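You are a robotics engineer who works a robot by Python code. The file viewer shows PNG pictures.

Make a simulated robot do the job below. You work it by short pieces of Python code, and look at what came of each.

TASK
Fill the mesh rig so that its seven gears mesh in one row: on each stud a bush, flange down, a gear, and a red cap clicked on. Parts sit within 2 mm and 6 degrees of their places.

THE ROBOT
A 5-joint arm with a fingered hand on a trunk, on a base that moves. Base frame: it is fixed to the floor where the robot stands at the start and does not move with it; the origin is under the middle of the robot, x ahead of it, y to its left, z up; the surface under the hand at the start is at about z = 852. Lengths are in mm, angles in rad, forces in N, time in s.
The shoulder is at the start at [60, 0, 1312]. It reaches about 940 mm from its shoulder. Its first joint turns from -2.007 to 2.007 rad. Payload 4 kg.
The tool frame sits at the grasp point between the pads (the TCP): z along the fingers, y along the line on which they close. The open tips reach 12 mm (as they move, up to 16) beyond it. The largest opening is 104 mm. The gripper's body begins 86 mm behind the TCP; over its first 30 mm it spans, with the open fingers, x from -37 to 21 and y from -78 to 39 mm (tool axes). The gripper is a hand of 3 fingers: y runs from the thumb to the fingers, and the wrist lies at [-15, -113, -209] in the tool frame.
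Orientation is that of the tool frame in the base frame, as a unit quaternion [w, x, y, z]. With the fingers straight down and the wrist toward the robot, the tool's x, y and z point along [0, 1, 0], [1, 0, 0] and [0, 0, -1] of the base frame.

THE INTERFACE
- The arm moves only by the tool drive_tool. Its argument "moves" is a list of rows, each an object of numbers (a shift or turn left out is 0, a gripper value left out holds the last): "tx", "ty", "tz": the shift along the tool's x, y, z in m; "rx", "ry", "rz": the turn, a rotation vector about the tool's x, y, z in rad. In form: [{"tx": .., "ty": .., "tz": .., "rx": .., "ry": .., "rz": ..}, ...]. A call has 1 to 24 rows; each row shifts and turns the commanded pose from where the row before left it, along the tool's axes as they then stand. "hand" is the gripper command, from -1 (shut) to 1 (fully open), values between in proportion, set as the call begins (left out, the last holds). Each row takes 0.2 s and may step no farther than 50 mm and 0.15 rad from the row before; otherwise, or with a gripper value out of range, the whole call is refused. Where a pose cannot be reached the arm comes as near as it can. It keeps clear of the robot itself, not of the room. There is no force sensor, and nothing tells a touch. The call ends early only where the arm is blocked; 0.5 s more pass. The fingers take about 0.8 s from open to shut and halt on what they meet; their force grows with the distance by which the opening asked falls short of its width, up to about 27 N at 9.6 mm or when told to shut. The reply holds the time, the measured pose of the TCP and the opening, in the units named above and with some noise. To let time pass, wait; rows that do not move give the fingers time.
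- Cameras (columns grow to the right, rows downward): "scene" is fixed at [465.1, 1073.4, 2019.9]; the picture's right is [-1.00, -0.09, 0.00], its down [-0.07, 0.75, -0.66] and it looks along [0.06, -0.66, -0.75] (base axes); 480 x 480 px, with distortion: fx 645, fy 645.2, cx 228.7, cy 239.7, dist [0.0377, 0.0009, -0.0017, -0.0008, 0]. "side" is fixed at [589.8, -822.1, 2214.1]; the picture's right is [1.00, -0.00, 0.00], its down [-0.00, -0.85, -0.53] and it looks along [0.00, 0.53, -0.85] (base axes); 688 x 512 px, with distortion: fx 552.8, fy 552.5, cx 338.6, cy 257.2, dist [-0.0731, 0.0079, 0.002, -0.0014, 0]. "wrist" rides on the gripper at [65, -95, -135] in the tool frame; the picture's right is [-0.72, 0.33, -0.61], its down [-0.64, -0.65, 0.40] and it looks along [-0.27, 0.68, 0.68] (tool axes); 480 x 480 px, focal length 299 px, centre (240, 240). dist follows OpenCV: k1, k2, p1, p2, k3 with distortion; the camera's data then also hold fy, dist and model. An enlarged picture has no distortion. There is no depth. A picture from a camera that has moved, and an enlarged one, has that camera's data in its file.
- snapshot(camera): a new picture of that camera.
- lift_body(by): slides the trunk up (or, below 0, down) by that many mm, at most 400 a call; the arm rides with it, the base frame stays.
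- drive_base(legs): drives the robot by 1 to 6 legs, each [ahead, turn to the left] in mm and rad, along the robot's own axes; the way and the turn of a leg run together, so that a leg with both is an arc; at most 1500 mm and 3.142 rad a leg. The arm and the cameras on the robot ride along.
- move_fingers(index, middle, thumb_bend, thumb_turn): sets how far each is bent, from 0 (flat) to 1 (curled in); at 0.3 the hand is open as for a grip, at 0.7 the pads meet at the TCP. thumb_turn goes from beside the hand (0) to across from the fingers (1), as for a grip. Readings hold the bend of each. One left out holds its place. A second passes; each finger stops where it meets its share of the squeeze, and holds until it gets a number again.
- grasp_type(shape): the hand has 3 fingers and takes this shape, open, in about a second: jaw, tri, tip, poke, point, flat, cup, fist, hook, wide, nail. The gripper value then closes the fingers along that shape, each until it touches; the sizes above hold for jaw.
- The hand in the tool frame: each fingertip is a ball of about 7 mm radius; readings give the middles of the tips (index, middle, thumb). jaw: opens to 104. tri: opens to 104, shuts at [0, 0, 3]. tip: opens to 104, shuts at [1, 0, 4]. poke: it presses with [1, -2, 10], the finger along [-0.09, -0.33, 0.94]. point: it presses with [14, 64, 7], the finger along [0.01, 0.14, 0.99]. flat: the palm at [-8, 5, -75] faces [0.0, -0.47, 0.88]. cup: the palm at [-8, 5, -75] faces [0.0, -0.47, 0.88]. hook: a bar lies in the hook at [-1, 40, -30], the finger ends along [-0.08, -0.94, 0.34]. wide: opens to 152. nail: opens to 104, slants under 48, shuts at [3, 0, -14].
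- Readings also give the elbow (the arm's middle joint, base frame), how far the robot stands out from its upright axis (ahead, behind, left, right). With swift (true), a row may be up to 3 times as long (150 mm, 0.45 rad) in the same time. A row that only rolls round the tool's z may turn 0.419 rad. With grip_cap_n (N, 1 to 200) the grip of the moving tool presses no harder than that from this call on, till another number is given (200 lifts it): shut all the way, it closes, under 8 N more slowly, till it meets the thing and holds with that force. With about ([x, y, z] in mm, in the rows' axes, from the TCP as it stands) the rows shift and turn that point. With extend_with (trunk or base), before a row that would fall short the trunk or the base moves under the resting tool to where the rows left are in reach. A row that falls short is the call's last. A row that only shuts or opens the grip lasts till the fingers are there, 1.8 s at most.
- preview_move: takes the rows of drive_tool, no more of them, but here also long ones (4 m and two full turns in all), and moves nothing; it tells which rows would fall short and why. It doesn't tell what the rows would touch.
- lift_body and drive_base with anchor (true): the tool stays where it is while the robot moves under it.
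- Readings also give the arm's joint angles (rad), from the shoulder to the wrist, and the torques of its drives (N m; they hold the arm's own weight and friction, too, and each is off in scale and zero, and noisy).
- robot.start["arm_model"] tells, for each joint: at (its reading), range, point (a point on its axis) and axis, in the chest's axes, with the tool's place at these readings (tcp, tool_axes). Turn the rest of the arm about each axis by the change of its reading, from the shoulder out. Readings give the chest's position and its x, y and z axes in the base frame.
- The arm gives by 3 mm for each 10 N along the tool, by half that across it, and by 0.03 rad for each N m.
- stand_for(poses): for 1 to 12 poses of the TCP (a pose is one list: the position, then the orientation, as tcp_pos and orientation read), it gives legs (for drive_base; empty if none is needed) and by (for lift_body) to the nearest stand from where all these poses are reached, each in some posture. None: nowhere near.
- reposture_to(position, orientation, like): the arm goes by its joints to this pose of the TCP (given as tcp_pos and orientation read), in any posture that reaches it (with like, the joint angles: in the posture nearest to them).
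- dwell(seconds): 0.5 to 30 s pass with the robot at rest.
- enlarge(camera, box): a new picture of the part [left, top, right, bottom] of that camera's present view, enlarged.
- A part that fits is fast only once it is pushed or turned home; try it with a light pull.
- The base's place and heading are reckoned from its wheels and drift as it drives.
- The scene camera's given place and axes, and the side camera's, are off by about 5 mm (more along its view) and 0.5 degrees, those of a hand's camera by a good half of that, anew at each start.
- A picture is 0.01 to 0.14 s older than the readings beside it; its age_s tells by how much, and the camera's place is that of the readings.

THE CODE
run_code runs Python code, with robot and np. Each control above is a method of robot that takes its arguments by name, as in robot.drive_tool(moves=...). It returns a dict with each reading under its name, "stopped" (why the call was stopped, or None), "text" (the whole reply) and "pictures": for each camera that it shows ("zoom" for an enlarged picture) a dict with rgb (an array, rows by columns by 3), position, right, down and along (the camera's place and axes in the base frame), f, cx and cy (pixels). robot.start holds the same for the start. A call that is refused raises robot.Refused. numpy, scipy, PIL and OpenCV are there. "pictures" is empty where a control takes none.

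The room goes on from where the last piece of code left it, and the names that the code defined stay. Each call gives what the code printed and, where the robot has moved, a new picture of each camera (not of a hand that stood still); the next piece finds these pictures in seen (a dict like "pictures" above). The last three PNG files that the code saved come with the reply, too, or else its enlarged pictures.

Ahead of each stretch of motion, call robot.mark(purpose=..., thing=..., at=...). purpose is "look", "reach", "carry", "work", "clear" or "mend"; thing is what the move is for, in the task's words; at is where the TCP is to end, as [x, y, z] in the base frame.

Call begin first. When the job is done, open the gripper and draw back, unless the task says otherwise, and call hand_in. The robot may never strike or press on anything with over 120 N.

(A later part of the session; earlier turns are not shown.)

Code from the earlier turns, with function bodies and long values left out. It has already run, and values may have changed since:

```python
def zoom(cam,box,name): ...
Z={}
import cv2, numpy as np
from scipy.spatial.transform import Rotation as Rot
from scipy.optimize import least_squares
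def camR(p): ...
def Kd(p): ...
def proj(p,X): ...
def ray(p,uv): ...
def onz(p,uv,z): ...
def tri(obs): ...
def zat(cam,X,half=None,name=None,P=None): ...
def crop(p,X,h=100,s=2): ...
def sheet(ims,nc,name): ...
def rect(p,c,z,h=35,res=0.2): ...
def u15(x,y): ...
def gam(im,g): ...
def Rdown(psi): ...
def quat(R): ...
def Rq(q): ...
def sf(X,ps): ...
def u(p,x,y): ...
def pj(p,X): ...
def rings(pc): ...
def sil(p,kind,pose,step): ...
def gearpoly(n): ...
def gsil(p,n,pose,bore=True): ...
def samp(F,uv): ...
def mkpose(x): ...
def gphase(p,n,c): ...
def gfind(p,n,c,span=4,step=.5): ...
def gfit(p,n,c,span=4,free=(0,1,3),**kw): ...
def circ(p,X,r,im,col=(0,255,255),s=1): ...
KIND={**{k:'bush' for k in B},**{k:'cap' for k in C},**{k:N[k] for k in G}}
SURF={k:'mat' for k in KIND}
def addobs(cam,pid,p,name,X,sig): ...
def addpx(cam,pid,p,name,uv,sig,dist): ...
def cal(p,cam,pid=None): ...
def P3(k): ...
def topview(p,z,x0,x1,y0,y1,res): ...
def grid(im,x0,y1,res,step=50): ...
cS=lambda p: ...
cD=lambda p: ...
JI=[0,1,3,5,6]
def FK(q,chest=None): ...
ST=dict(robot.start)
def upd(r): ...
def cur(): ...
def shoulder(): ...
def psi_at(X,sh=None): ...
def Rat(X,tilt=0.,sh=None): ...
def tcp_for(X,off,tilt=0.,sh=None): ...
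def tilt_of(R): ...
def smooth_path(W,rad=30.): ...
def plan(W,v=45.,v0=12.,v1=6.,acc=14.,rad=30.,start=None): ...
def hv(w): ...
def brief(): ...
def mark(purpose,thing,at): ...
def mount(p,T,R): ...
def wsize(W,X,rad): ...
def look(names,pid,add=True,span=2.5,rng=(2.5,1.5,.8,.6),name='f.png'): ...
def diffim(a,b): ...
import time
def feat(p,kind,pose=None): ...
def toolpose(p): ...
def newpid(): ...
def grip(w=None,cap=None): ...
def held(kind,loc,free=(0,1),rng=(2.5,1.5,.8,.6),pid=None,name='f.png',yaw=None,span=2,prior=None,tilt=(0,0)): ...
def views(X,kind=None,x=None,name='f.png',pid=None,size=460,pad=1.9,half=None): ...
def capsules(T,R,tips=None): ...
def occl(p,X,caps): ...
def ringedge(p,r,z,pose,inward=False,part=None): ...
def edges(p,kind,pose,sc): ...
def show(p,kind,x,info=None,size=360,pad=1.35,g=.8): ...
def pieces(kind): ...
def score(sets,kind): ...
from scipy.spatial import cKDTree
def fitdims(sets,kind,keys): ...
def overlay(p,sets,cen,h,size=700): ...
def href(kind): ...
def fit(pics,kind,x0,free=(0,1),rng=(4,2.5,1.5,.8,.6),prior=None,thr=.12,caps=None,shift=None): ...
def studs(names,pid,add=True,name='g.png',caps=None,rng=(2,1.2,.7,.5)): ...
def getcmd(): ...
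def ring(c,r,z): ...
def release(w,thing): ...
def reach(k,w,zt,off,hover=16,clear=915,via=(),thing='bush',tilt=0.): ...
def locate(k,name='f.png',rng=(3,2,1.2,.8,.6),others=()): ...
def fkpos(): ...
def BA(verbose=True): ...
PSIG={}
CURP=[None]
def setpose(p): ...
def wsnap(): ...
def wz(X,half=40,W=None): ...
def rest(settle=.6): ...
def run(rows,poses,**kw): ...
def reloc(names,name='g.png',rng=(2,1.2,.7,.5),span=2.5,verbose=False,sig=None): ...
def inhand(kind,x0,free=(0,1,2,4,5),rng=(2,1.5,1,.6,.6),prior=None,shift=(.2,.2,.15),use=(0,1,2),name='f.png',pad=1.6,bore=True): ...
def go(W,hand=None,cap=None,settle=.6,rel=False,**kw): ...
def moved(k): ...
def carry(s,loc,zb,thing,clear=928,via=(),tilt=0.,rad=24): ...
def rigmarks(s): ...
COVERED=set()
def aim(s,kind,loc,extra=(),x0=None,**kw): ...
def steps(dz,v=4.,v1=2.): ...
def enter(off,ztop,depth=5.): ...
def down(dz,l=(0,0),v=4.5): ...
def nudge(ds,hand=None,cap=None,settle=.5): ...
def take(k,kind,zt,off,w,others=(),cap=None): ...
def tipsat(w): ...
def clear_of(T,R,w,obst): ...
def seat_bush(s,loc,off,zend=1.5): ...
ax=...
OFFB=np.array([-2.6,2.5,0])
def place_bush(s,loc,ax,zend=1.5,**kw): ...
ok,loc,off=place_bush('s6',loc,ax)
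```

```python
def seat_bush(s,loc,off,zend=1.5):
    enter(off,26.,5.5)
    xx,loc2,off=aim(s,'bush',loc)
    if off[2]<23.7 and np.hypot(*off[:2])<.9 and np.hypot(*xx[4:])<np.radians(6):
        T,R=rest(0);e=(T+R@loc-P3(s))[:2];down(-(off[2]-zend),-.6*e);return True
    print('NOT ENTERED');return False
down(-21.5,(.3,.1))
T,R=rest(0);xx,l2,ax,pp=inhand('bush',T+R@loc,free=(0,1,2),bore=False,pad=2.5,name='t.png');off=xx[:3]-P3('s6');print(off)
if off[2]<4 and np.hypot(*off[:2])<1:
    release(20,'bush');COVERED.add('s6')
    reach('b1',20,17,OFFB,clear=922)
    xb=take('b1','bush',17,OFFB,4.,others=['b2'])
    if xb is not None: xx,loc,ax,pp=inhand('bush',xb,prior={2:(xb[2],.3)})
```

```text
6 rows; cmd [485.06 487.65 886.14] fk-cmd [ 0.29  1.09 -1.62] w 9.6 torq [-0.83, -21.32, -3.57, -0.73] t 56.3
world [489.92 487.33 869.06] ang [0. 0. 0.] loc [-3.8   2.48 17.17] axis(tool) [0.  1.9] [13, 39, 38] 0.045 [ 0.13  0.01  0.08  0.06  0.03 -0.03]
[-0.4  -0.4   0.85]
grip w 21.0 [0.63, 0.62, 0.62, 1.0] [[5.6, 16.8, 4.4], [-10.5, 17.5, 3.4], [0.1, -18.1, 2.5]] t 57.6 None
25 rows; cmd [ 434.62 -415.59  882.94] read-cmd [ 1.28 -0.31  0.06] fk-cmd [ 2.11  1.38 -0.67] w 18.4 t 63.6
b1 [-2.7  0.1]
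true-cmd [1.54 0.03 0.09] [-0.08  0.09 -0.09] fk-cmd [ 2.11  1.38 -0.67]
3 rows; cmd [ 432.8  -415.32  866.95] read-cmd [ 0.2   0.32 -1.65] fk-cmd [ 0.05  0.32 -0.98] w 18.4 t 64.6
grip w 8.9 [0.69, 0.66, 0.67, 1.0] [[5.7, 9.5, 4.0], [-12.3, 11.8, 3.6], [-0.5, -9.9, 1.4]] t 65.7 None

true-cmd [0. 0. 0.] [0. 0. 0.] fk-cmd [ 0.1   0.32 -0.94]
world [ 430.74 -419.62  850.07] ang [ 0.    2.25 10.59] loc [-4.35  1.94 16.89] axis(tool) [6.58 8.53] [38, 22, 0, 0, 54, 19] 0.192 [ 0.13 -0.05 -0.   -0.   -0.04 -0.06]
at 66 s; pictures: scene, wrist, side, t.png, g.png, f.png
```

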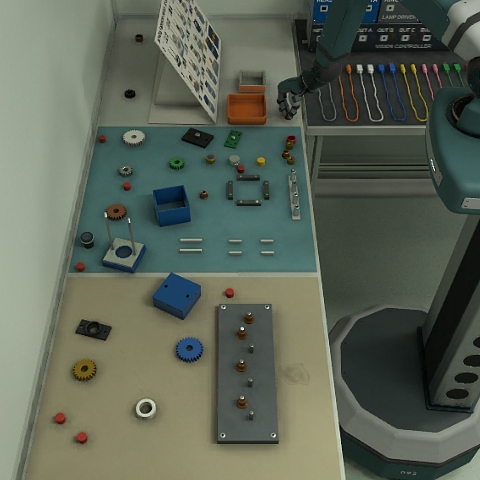

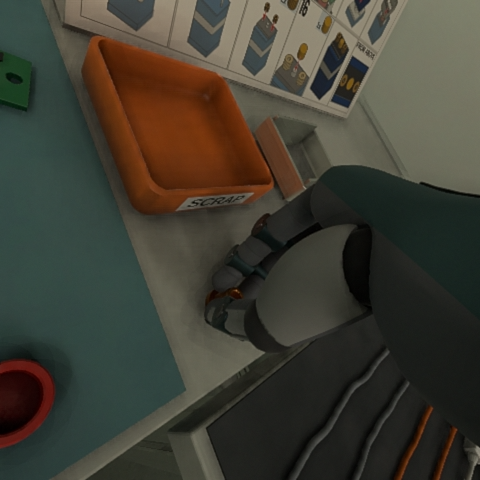

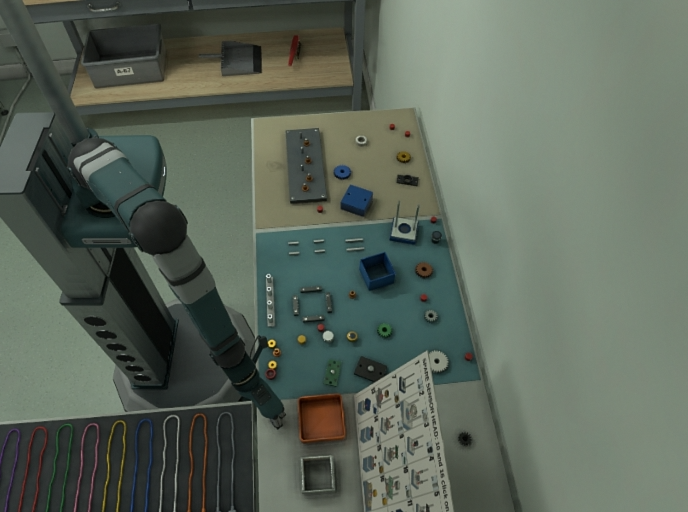

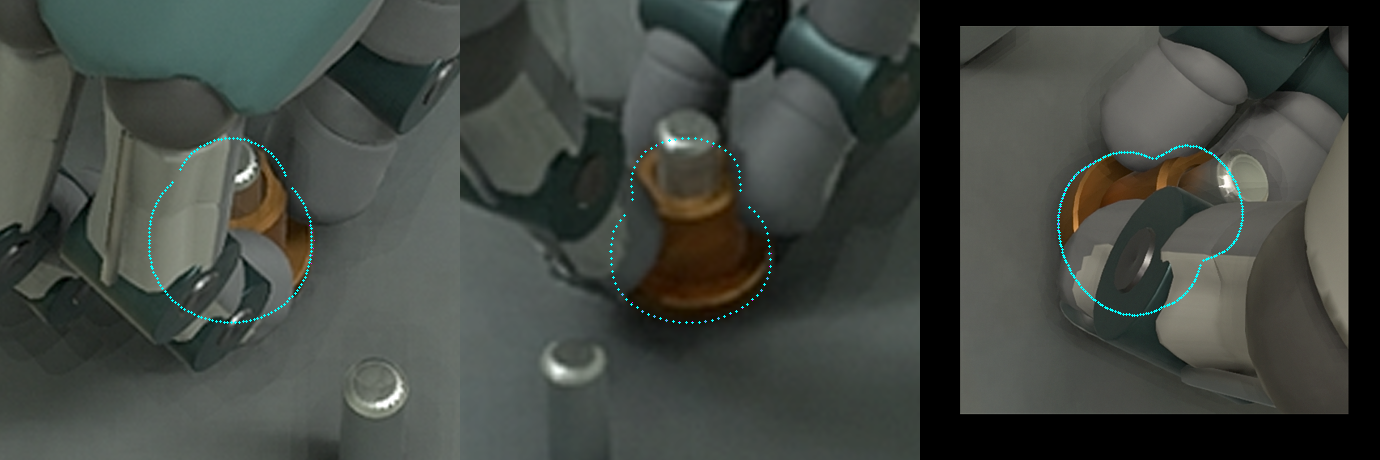

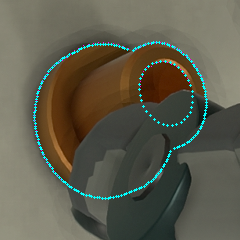

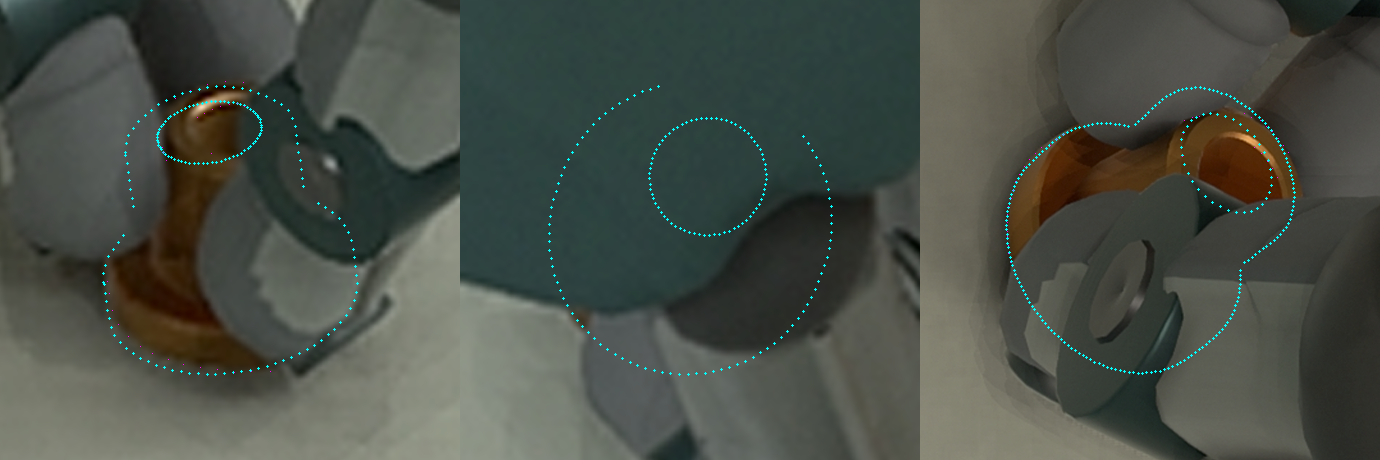

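```python
src=r'''
def score(x,info):
    R,t=mkpose(x);s=0
    for p,L,n,e,sc,wt,_,ip in info['obs']:
        if len(L): r=((pj(p,L@R.T+t)+info['sh'][ip]*sc-e)*n).sum(1)/sc;s+=(np.exp(-(r/.15)**2)*wt).sum()
    return s
def mfit(pp,kind,x0,n=14,sp=(1.2,1.2,.4,0,.06,.06),**kw):
    rs=np.random.RandomState(0);out=[]
    for i in range(n):
        x1=np.array(x0,float)+(rs.randn(6)*sp if i else 0)
        for j in range(6):
            if j not in kw['free']: x1[j]=x0[j]
        x,info=fit(pp,kind,x1,**kw);out.append((score(x,info),i,x,info))
    out.sort(key=lambda a:-a[0]);return out
def inhand(kind,x0,free=(0,1,2,4,5),rng=(1.5,1,.7,.5,.4),prior=None,shift=(.2,.2,.15),use=(0,1,2),name='f.png',pad=1.6,bore=True,n=8,sp=(1.2,1.2,.4,0,.06,.06)):
    T,R=rest(0);caps=capsules(T,R);x0=np.r_[x0,np.zeros(6-len(x0))];X=x0[:3]+[0,0,7]
    W=wsnap();pp=[cS(zat('scene',X)),cD(zat('side',X)),cal(wz(X,wsize(W,X,20 if isinstance(kind,str) else kind+6),W),'wrist',CURP[0])]
    for p in pp: p['bore']=bore
    out=mfit([pp[i] for i in use],kind,x0,n=n,sp=sp,free=free,rng=rng,caps=caps,shift=[shift[i] for i in use],prior=prior);_,_,xx,info=out[0]
    loc=R.T@(xx[:3]-T);ax=R.T@mkpose(xx)[0][:,2]
    print('world',xx[:3],'ang',np.degrees(xx[3:]),'loc',loc,'axis(tool)',np.degrees(ax[:2]),[a for a,b in info['n']],info['med'],info['sh'].ravel(),'scores',[int(o[0]) for o in out[:4]])
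    sheet([show(p,kind,xx,info,size=460,pad=pad) for p in pp],3,name);return xx,loc,ax,pp
'''
exec(src)
t0=time.time()
xx,loc,ax,pp=inhand('bush',xb,prior={2:(xb[2]+.4,.4)},use=(0,2),n=16,shift=(.5,.5,.15));print(time.time()-t0)
```

```text
world [ 431.03 -418.62  850.48] ang [0.   5.25 1.31] loc [-3.48  1.37 16.48] axis(tool) [-2.4   4.85] [36, 32, 48, 31] 0.061 [ 0.59  0.02 -0.01 -0.05] scores [80, 80, 80, 80]
12.243828058242798
at 66 s; pictures: f.png
```

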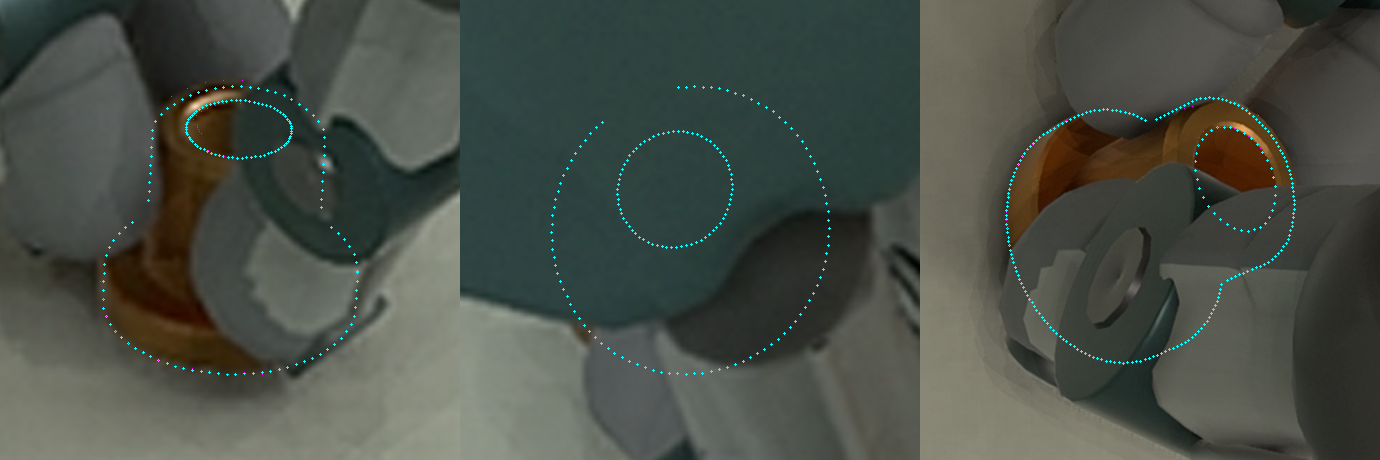

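```python
carry('s7',loc,26+4.5,'bush',tilt=np.radians(4));time.sleep(.5)
xx,loc,off=aim('s7','bush',loc)
```

```text
26 rows; cmd [465.59 516.79 915.1 ] read-cmd [-0.19  0.01 -0.4 ] fk-cmd [ 0.41 -0.62 -2.77] w 6.6 t 71.9
s5 [1.4 0.3]
true-cmd [-0.67 -0.33 -0.57] [0.07 0.06 0.04] fk-cmd [ 0.41 -0.62 -2.77]
world [471.15 515.29 896.88] ang [ 0.    0.93 -0.1 ] loc [-5.58  1.84 17.81] axis(tool) [-0.46  3.15] [8, 0, 51, 69, 45, 23] 0.118 [ 0.07 -0.01  0.07  0.16  0.   -0.08] scores [87, 87, 87, 87]
OFF [ 1.14 -1.35 28.57]
at 72 s; pictures: scene, wrist, side, g.png, f.png
```

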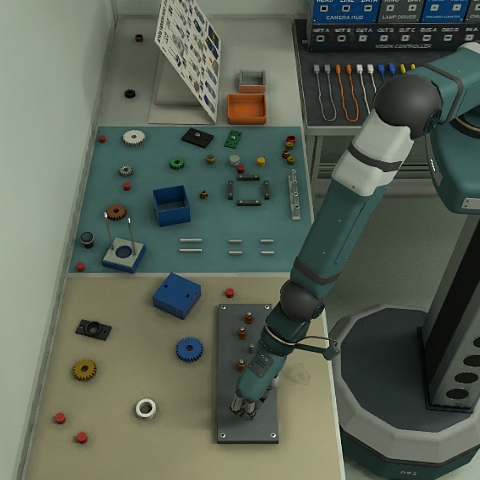

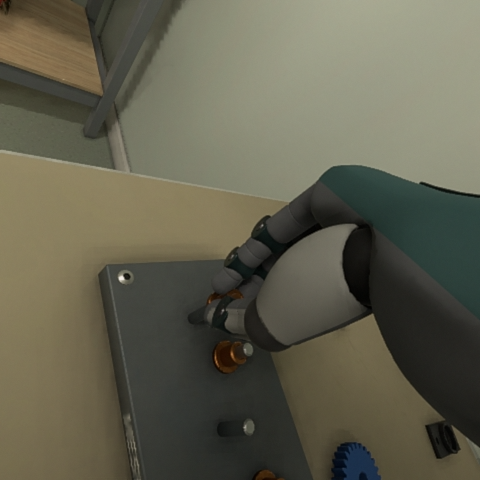

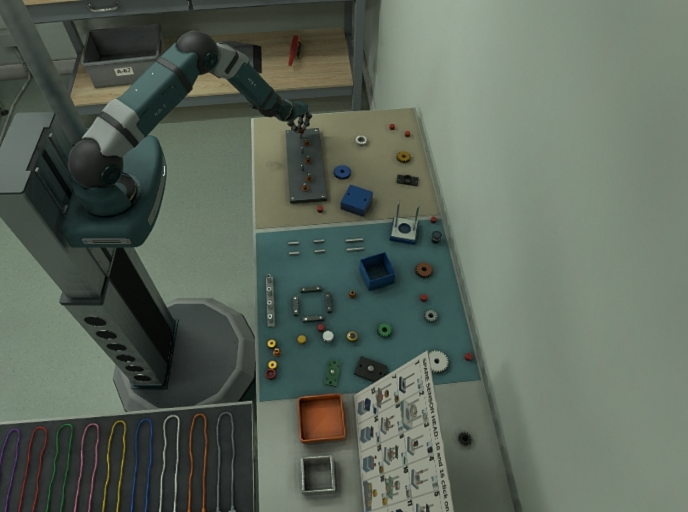

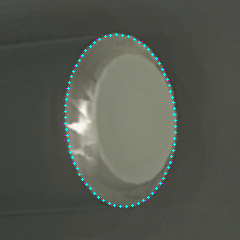

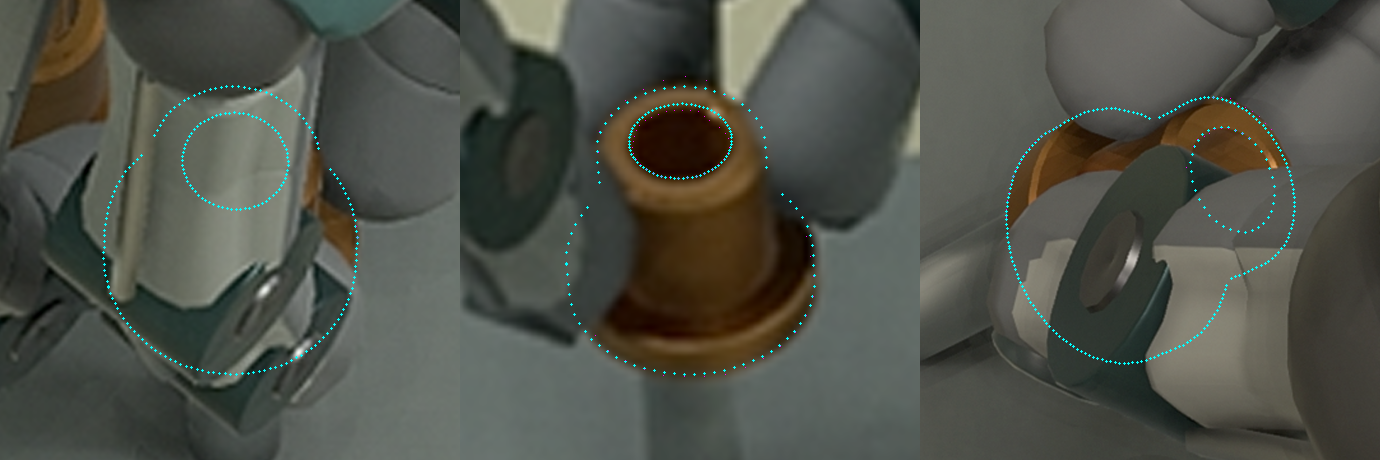

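```python
COVERED.clear()
xx,loc,off=aim('s7','bush',loc)
s=P3('s7');R_,t_=mkpose(xx)
T,R=rest(0);X=s+[0,0,22];pp=[cS(zat('scene',X)),cD(zat('side',X)),cal(wz(X,45),'wrist',CURP[0])]
sets_=[(ring(s,4,0),(0,255,0)),(ring(s,4,12),(0,255,0)),(ring([0,0,0],10.3,0)@R_.T+t_,(0,255,255))]
sheet([overlay(p,sets_,X,24*p['f']/((s-p['position'])@p['along']),size=480) for p in pp],3,'t.png');print(ST['fingertips'])
```

```text
s5 [1.2 0.2]; s6 [0. 0.] BAD
true-cmd [-0.59 -0.28 -0.5 ] [0.06 0.05 0.03] fk-cmd [ 0.41 -0.62 -2.77]
world [471.12 515.36 897.05] ang [ 0.    0.92 -0.18] loc [-5.47  1.79 17.7 ] axis(tool) [-0.4   3.11] [8, 0, 51, 71, 45, 24] 0.111 [ 0.03 -0.01 -0.02  0.13  0.04 -0.07] scores [89, 89, 89, 89]
OFF [ 1.01 -1.35 28.69]
[[6.6, 8.3, 3.7], [-12.3, 11.8, 3.6], [-0.3, -11.6, 3.3]]
at 72 s; pictures: g.png, f.png, t.png
```

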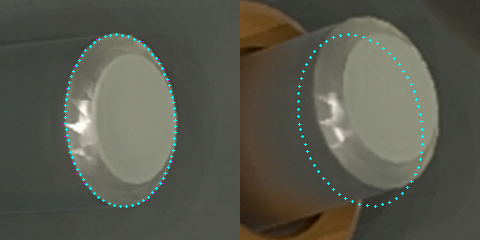

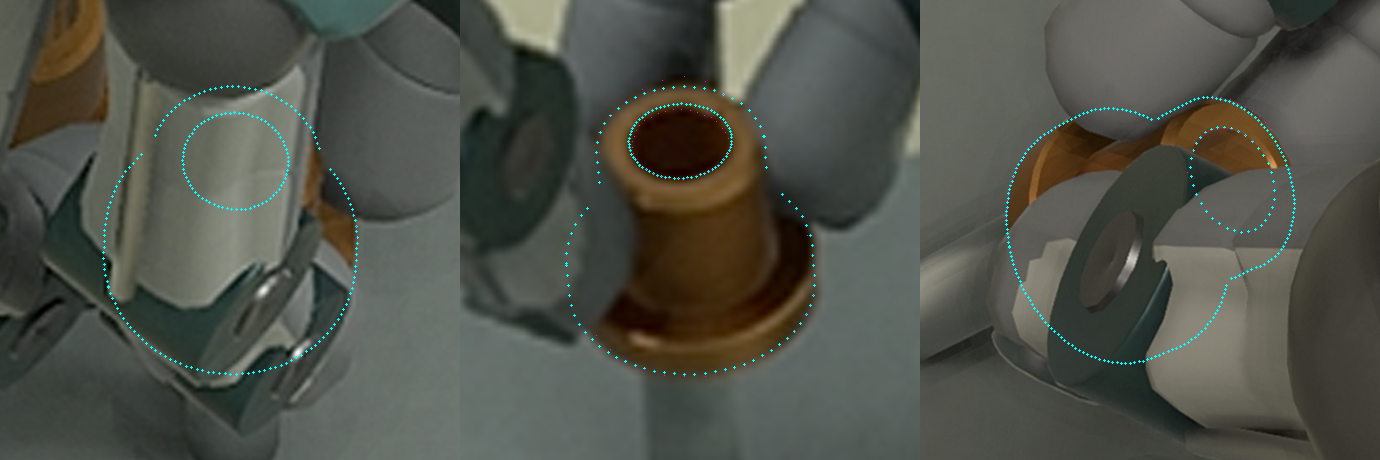

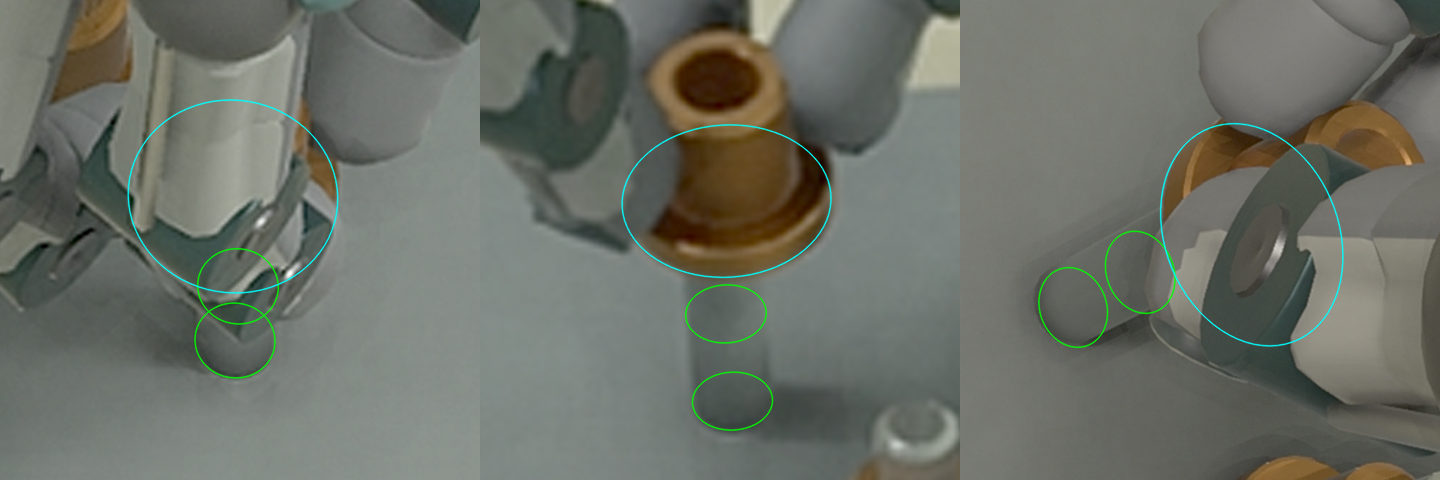

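```python
def reloc(names,name='g.png',rng=(2,1.2,.7,.5),span=2.5,verbose=False,sig=None):
    CURP[0]=None;T,R=rest(0);caps=[(a,b,r if r<10 else r-3) for a,b,r in capsules(T,R)];W=wsnap();Wc=cal(W,'wrist');pid=newpid();ims=[];txt=[];out={}
    if sig is not None: PSIG[pid]=sig
    for k in names:
        kind=KIND[k];c=P3(k);X=c+[0,0,href(kind)];uv=pj(Wc,X)[0]
        if (uv<10).any() or (uv>470).any() or (X-Wc['position'])@Wc['along']<30: continue
        if uv[0]>250 and 170<uv[1]<345+max(0,uv[0]-380)*1.0 or (uv[0]>215 and 215<uv[1]<335 and k[0]=='s'): continue
        p=cal(wz(X,wsize(W,X,{'studtop':8,'bush':17,'cap':16}.get(kind) or kind+6),W),'wrist')
        if kind=='bush' and SURF[k]=='plate': p['bore']=False
        x,info=(fit(p,kind,c,rng=rng,caps=caps) if isinstance(kind,str) else gfit(p,kind,c,span=span,caps=caps))
        ok=info['n'][0][0]>(.6 if kind=='studtop' else .42)*info['n'][0][1] and info['med']<(.13 if isinstance(kind,str) else .2)
        txt.append('%s %s%s'%(k,(x[:2]-c[:2]).round(1),'' if ok else ' BAD'));ims.append(show(p,kind,x,info,size=240,pad=1.4))
        if ok: addobs('wrist',pid,p,k,x[:3]+[0,0,href(kind)],.1 if kind=='studtop' else .15);out[k]=x
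    if ims and name: sheet(ims,min(6,len(ims)),name)
    if out: BA(verbose);CURP[0]=pid
    T2,R2=rest(0);print('; '.join(txt));print('true-cmd',T2-T,np.degrees(Rot.from_matrix(R.T@R2).as_rotvec()),'fk-cmd',fkpos()-T);return out
ok=seat_bush('s7',loc,off)
if ok: T,R=rest(0);xx,l2,ax,pp=inhand('bush',T+R@loc,free=(0,1,2),bore=False,pad=2.5,name='t.png',n=2);print(xx[:3]-P3('s7'))
```

```text
6 rows; cmd [464.58 518.14 906.91] fk-cmd [ 1.14  0.18 -1.7 ] w 5.8 torq [0.8, -21.34, -5.53, -0.96] t 73.6
s5 [-0.8 -0.5]; s6 [-1.1 -0.5] BAD
true-cmd [0.39 0.46 0.33] [-0.05 -0.02 -0.04] fk-cmd [ 1.14  0.18 -1.7 ]
world [469.91 517.18 889.66] ang [0.   2.29 5.5 ] loc [-4.72  0.78 17.68] axis(tool) [-5.72  5.73] [1, 0, 50, 65, 32, 11] 0.111 [ 0.01 -0.    0.    0.04  0.01 -0.02] scores [78, 78, 78, 78]
OFF [-0.16  0.56 21.33]
5 rows; cmd [463.94 517.63 887.08] fk-cmd [ 1.19  0.18 -0.1 ] w 4.9 torq [2.8, -21.78, -3.39, -0.82] t 74.9
world [470.59 517.43 869.5 ] ang [0. 0. 0.] loc [-5.28  2.83 17.83] axis(tool) [0. 4.] [0, 39, 27] 0.144 [-0.    0.    0.07 -0.14 -0.05  0.07] scores [27, 27]
[0.53 0.8  1.17]
at 75 s; pictures: scene, wrist, side, g.png, f.png, t.png
```

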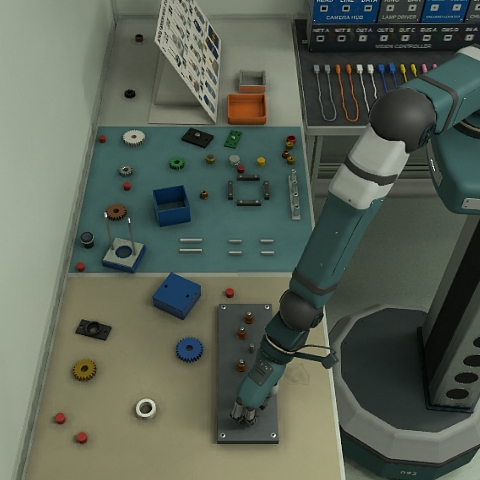

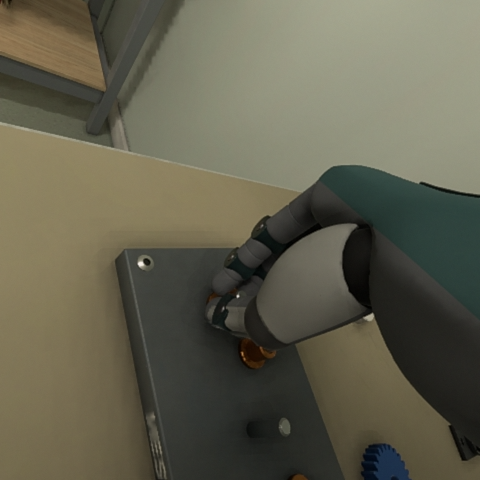

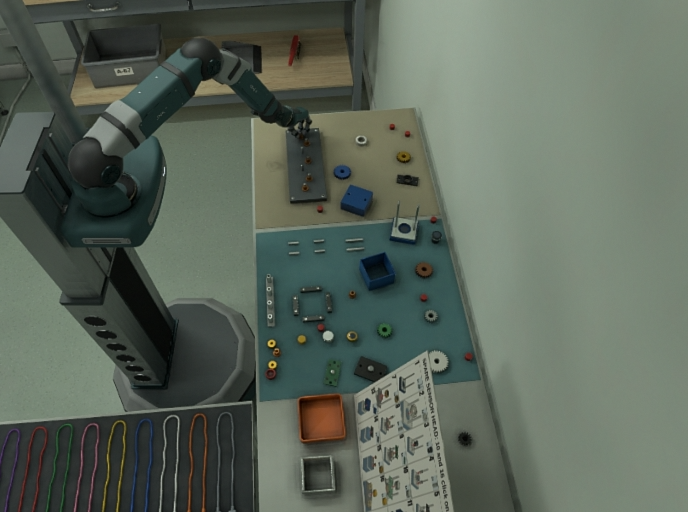

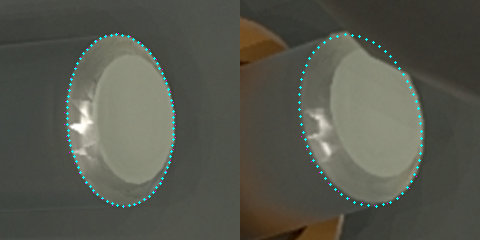

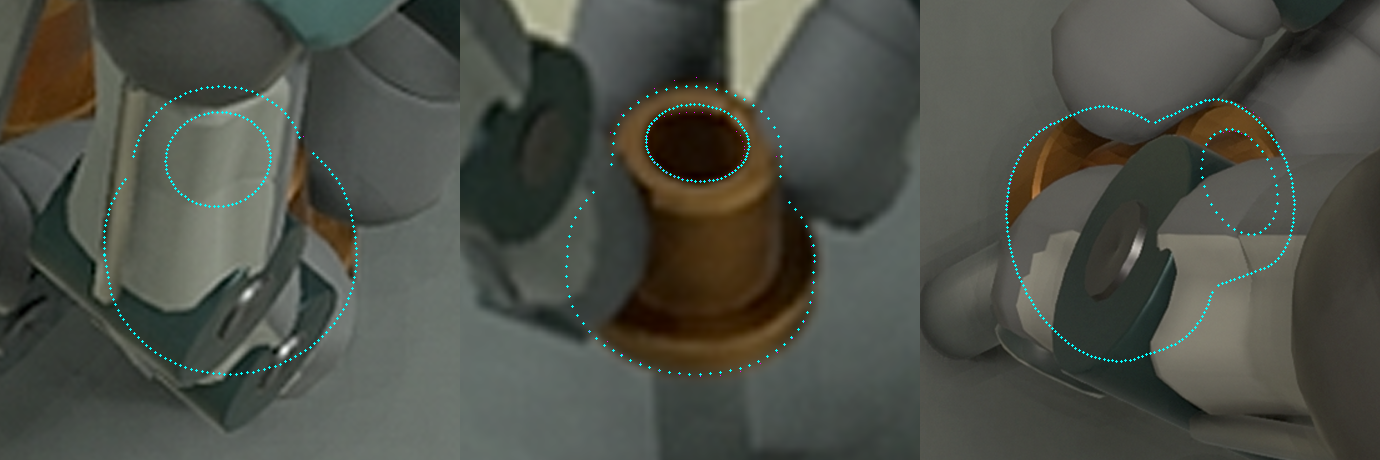

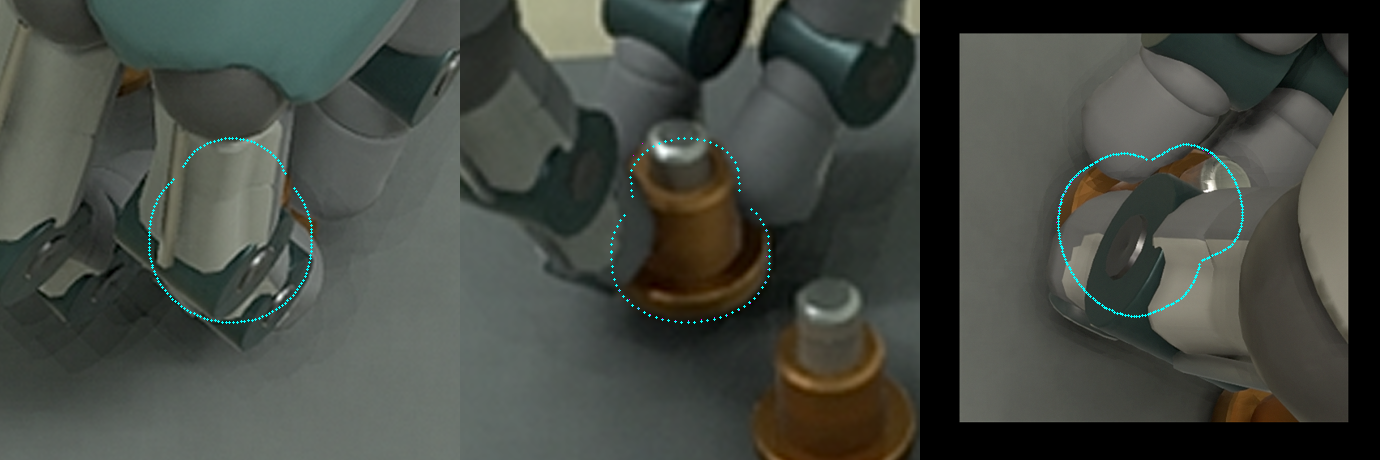

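```python
def probe(bx,by,h):
    sh=np.array([bx+60*np.cos(h),by+60*np.sin(h),1311.]);ps=[]
    for a in (-.8,0,.8):
        X=sh+[600*np.cos(h+a),600*np.sin(h+a),-130];ps.append([*map(float,X),*quat(Rat(X,0,sh))])
    r=robot.stand_for(poses=ps)
    if r['legs'] is None: return None
    x,y,hh=ST['robot x, y, heading']
    for a,t in r['legs']: x+=a*np.cos(hh);y+=a*np.sin(hh);hh+=t
    return (round(x),round(y),round(np.degrees(hh)),r['by'])
t0=time.time()
for bx,by in [(0,-150),(0,-225),(0,-300),(150,-150),(225,-150),(300,-150),(300,-225),(300,-300),(300,0),(300,300),(150,300),(-150,-300),(-300,-300),(-300,0)]:
    print(bx,by,probe(bx,by,0.),round(time.time()-t0,1))
b1s=cS(Z['b1'])
for z in (130,160,190): print(z,onz(b1s,[(143,352),(185,392),(265,437),(372,445),(478,405)],z).round())
print(onz(b1s,[(115,135),(140,100),(235,58),(350,65)],215).round())
```

```text
0 -150 (0, -147, 0, 0.0) 0.4
0 -225 (0, -222, 0, 0.0) 0.9
0 -300 None 1.7
150 -150 (150, -147, 0, 0.0) 2.1
225 -150 None 2.8
300 -150 None 3.5
300 -225 None 4.0
300 -300 None 4.4
300 0 (300, 3, 0, 0.0) 4.9
300 300 None 5.5
150 300 (151, 303, 0, 0.0) 5.9
-150 -300 None 6.7
-300 -300 None 7.3
-300 0 (-300, 3, 0, 0.0) 7.9
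130 [[ 204.  162.  130.]
 [ 152.  211.  130.]
 [  55.  260.  130.]
 [ -75.  258.  130.]
 [-213.  193.  130.]]
160 [[ 208.  176.  160.]
 [ 157.  224.  160.]
 [  62.  273.  160.]
 [ -67.  271.  160.]
 [-203.  207.  160.]]
190 [[ 212.  191.  190.]
 [ 162.  238.  190.]
 [  68.  286.  190.]
 [ -58.  284.  190.]
 [-192.  221.  190.]]
[[ 248. -108.  215.]
 [ 213. -168.  215.]
 [  78. -252.  215.]
 [ -82. -255.  215.]]
at 75 s; pictures: scene, wrist, side
```

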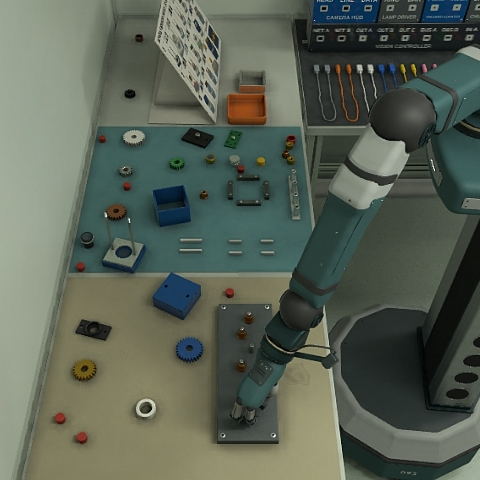

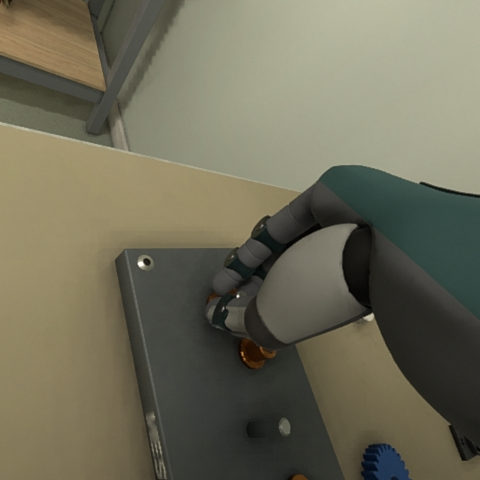

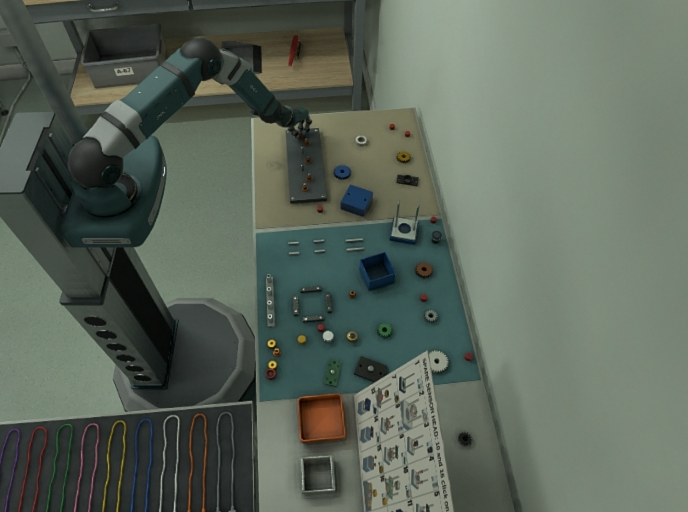

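```python
def fmap(h,xs,ys,o=(0,3)):
    print('heading',round(np.degrees(h)),'x:',list(xs))
    for by in ys:
        row=''
        for bx in xs:
            r=probe(bx+o[0],by+o[1],h);row+='  . ' if r and np.hypot(r[0]-bx-o[0],r[1]-by-o[1])<12 and abs(r[2]-np.degrees(h))<4 else ('  X ' if r is None else '  ? ')
        print('%5d'%by,row)
fmap(0.,range(75,301,75),(300,225,150,0,-75,-150,-225))
fmap(-np.pi/2,range(0,301,75),(300,225,0,-75,-150,-225,-300))
```

```text
heading 0 x: [75, 150, 225, 300]
  300   .   .   X   X 
  225   .   .   .   . 
  150   .   .   .   . 
    0   .   .   .   . 
  -75   .   .   .   . 
 -150   .   .   X   X 
 -225   .   X   X   X 
heading -90 x: [0, 75, 150, 225, 300]
  300   X   X   X   X   X 
  225   X   X   X   X   X 
    0   .   .   .   X   X 
  -75   .   .   .   X   X 
 -150   .   .   .   X   X 
 -225   .   .   X   X   X 
 -300   .   X   X   X   X
at 75 s; pictures: scene, wrist, side
```

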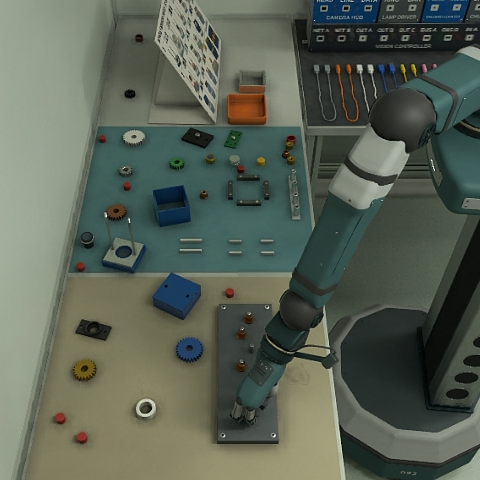

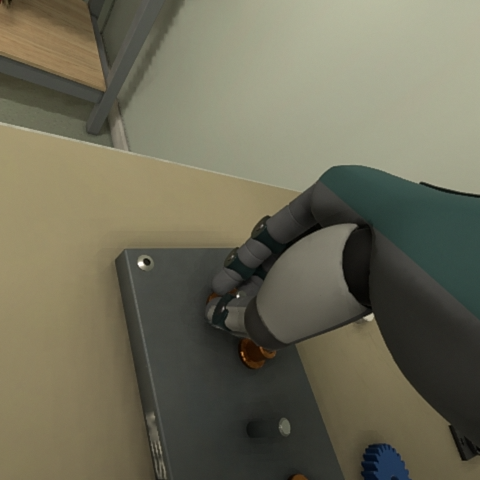

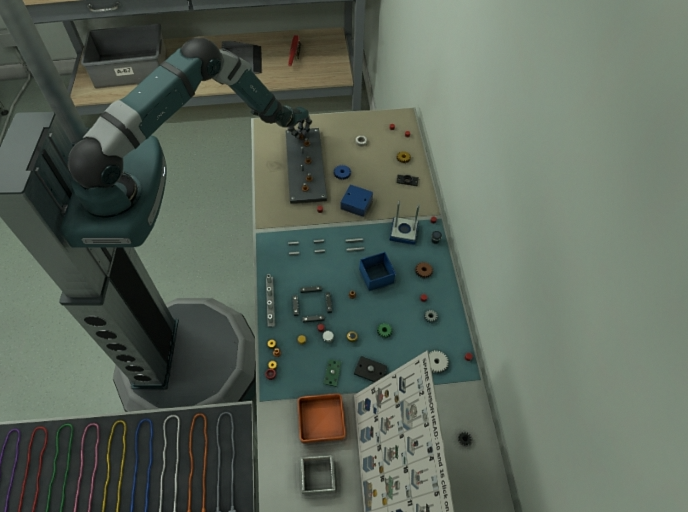

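```python
Z['k1']=zoom('scene',[120,20,230,130],'k1.png')
Z['k2']=zoom('scene',[150,0,240,90],'k2.png')
Z['k3']=zoom('side',[400,335,520,424],'k3.png')
```

```text
at 75 s; pictures: k1.png, k2.png, k3.png
```

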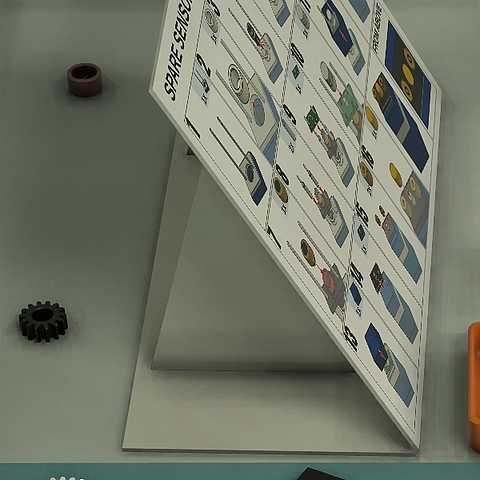

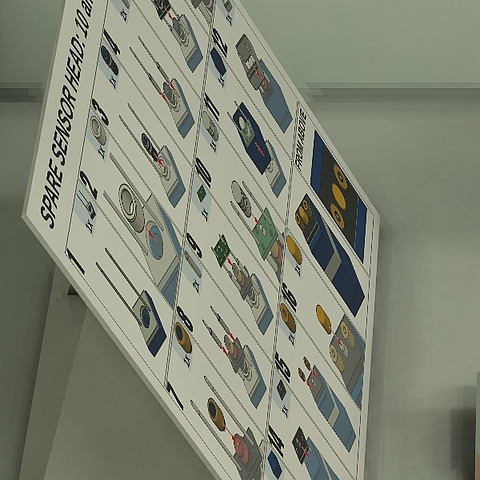

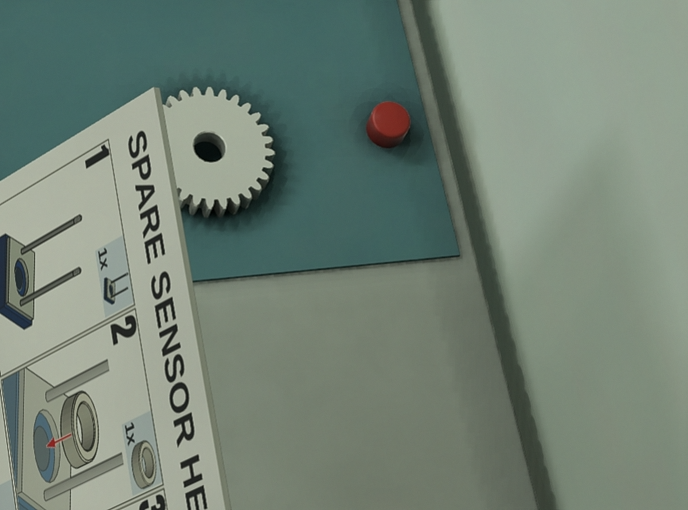

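```python
k1,k3=cS(Z['k1']),cD(Z['k3'])
ctop=tri([(k1,(149,93)),(k3,(160,89))]);print(ctop)
ct=ctop[0];ce=onz(k3,[(232,508)],ct[2])[0]-ct;ce/=np.linalg.norm(ce);print(ce)
cb=onz(k1,[(414,452)],855)[0];print(cb,onz(k1,[(122,447),(152,368),(356,373)],854.5))
def grid3(o,a,b,n=25): return np.array([o+a*i+b*j for i in np.linspace(0,1,n) for j in np.linspace(0,1,n)])
CARD=np.vstack([grid3(ct,cb-ct,ce*385,45),ct+np.outer(np.arange(0,385,2),ce),ct+np.outer(np.linspace(0,1,150),cb-ct)])
s0=onz(k1,[(152,368)],854.5)[0];STRUT=grid3(s0,(ct+(cb-ct)*.2+ce*80)-s0,ce*230,25)
treeC=cKDTree(np.vstack([CARD,STRUT]))
def wall_d(P): return (957.7-0.0935*P[:,1]-P[:,0])*.9957
def chest_of(b): # b = x,y,heading,z
    return np.array([b[0],b[1],b[3]]),Rot.from_rotvec([0,0,b[2]]).as_matrix()
def sh_of(b): c,A=chest_of(b);return c+A@[59.9,-.1,0]
def IK(T,R,b,q0=(0,1.,0,1.4,0,0,0)):
    c,A=chest_of(b);Tl=A.T@(T-c);Rl=A.T@R
    def f(v):
        q=np.zeros(7);q[JI]=v;t,r,_=FK(q);return np.r_[t-Tl,200*Rot.from_matrix(r.T@Rl).as_rotvec()]
    v0=np.array(q0,float)[JI];v0[0]=-np.arctan2(Tl[1],Tl[0]-60)
    so=least_squares(f,v0,bounds=([-1.95,-.31,.05,-2.,-3],[1.95,2.7,2.56,2.,3]));q=np.zeros(7);q[JI]=so.x
    return q,[c+A@p for p in FK(q)[2]],np.abs(so.fun).max()
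def armcaps(T,R,b):
    q,pts,e=IK(T,R,b);sh,el,wr=pts[1],pts[2],pts[3]
    d=wr-el;L=np.linalg.norm(d);d/=L;up=np.array([0,0,1.])-d*d[2];up/=np.linalg.norm(up)
    tp=lambda *v:T+R@np.array(v,float)
    return q,e,dict(upper=(sh,el,55),fore=(wr,el+up*37+d*60,42),wrist=(wr,wr,42),neck=(wr,tp(-15,-55,-132),42),palm=(tp(-6,-45,-120),tp(-4,12,-88),28),
       knuckle=(tp(13,27,-80),tp(-17,27,-80),13),thumb=(tp(0,-40,0),tp(0,-45,-85),16),cam=(tp(65,-95,-135),tp(70,-110,-152),22),pip=(tp(8,36,-40),tp(-14,36,-40),9))
def clearances(T,R,b):
    q,e,cp=armcaps(T,R,b);oc={};ow={}
    for k,(a,c,r) in cp.items():
        Pp=a+np.outer(np.linspace(0,1,40),c-a);oc[k]=treeC.query(Pp)[0].min()-r;ow[k]=wall_d(Pp).min()-r
    kc=min(oc,key=oc.get);kw=min(ow,key=ow.get);return 'card %s %.0f  wall %s %.0f  q %s err %.1f'%(kc,oc[kc],kw,ow[kw],q[JI].round(2),e)
gb=P3('black')+[0,0,9]
for b in [(365,-70,.09,1311),(365,-70,.09,1400),(365,-70,.09,1470),(330,-70,0,1311),(330,-70,0,1400),(360,20,.09,1311),(360,-70,-.15,1400)]:
    print(b)
    for th,off in [(5,(-2,0,4)),(10,(-2,-8,2)),(13,(-2,-15,0)),(16,(-2,-19,-3)),(20,(-2,-21,-5))]:
        T=tcp_for(gb,off,-np.radians(th),sh_of(b));print('  ',th,clearances(T,Rat(T,-np.radians(th),sh_of(b)),b))
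```

```text
(array([ 784.77, -357.56, 1113.48]), [np.float64(0.19320428924792932), np.float64(0.1932042892478871)])
[ 0.07 -1.    0.  ]
[ 635.83 -366.47  855.  ] [[ 824.9  -354.57  854.5 ]
 [ 819.59 -438.41  854.5 ]
 [ 683.35 -445.68  854.5 ]]
(365, -70, 0.09, 1311)
   5 card fore -22  wall knuckle 54  q [ 0.83  1.27  1.38 -0.06  0.  ] err 0.0
   10 card fore -6  wall knuckle 44  q [0.83 1.31 1.25 0.11 0.  ] err 0.0
   13 card fore 3  wall knuckle 37  q [0.83 1.36 1.14 0.22 0.  ] err 0.0
   16 card fore 8  wall knuckle 33  q [0.83 1.4  1.04 0.33 0.  ] err 0.0
   20 card fore 14  wall knuckle 29  q [0.83 1.46 0.92 0.47 0.  ] err 0.0
(365, -70, 0.09, 1400)
   5 card fore -21  wall knuckle 54  q [ 0.83  1.52  1.14 -0.08  0.  ] err 0.0
   10 card fore -6  wall knuckle 44  q [0.83 1.57 0.99 0.11 0.  ] err 0.0
   13 card fore 2  wall knuckle 37  q [0.83 1.63 0.86 0.24 0.  ] err 0.0
   16 card fore 6  wall knuckle 33  q [0.83 1.69 0.72 0.37 0.  ] err 0.0
   20 card fore 8  wall knuckle 29  q [0.83 1.8  0.49 0.56 0.  ] err 0.0
(365, -70, 0.09, 1470)
   5 card fore -23  wall knuckle 54  q [ 0.83  1.76  0.85 -0.03 -0.  ] err 0.0
   10 card fore -9  wall knuckle 44  q [ 0.83  1.84  0.63  0.19 -0.  ] err 0.0
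   13 card fore -10  wall knuckle 37  q [0.83 2.05 0.21 0.46 0.  ] err 0.0
   16 card fore -9  wall knuckle 33  q [0.83 2.04 0.21 0.48 0.  ] err 6.5
   20 card fore -7  wall knuckle 29  q [0.83 2.04 0.21 0.52 0.  ] err 13.6
(330, -70, 0, 1311)
   5 card fore -27  wall knuckle 53  q [0.7  1.32 1.26 0.01 0.  ] err 0.0
   10 card fore -12  wall knuckle 43  q [0.7  1.37 1.11 0.19 0.  ] err 0.0
   13 card fore -3  wall knuckle 36  q [0.7  1.42 0.99 0.31 0.  ] err 0.0
   16 card fore 1  wall knuckle 31  q [0.7  1.48 0.87 0.43 0.  ] err 0.0
   20 card fore 4  wall knuckle 28  q [0.7  1.55 0.71 0.58 0.  ] err 0.0
(330, -70, 0, 1400)
   5 card fore -27  wall knuckle 53  q [0.7  1.57 1.   0.   0.  ] err 0.0
   10 card fore -12  wall knuckle 43  q [0.7  1.64 0.82 0.21 0.  ] err 0.0
   13 card fore -6  wall knuckle 36  q [0.7  1.73 0.64 0.36 0.  ] err 0.0
   16 card fore -9  wall knuckle 31  q [0.7  1.87 0.34 0.57 0.  ] err 0.0
   20 card fore -12  wall knuckle 28  q [0.7  1.93 0.21 0.67 0.  ] err 6.9
(360, 20, 0.09, 1311)
   5 card fore -23  wall knuckle 56  q [0.92 1.42 1.   0.16 0.  ] err 0.0
   10 card fore -12  wall knuckle 47  q [0.92 1.51 0.79 0.37 0.  ] err 0.0
   13 card fore -9  wall knuckle 41  q [0.92 1.61 0.58 0.53 0.  ] err 0.0
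   16 card fore -20  wall knuckle 37  q [0.92 1.79 0.21 0.76 0.  ] err 1.5
   20 card fore -20  wall knuckle 33  q [0.92 1.79 0.21 0.79 0.  ] err 9.6
(360, -70, -0.15, 1400)
   5 card fore -22  wall knuckle 54  q [ 0.56  1.51  1.17 -0.1   0.  ] err 0.0
   10 card fore -6  wall knuckle 44  q [0.56 1.56 1.03 0.09 0.  ] err 0.0
   13 card fore 2  wall knuckle 37  q [0.56 1.61 0.9  0.21 0.  ] err 0.0
   16 card fore 7  wall knuckle 32  q [0.56 1.67 0.77 0.34 0.  ] err 0.0
   20 card fore 10  wall knuckle 28  q [0.56 1.76 0.57 0.51 0.  ] err 0.0
at 75 s; pictures: none, as the robot has not moved
```

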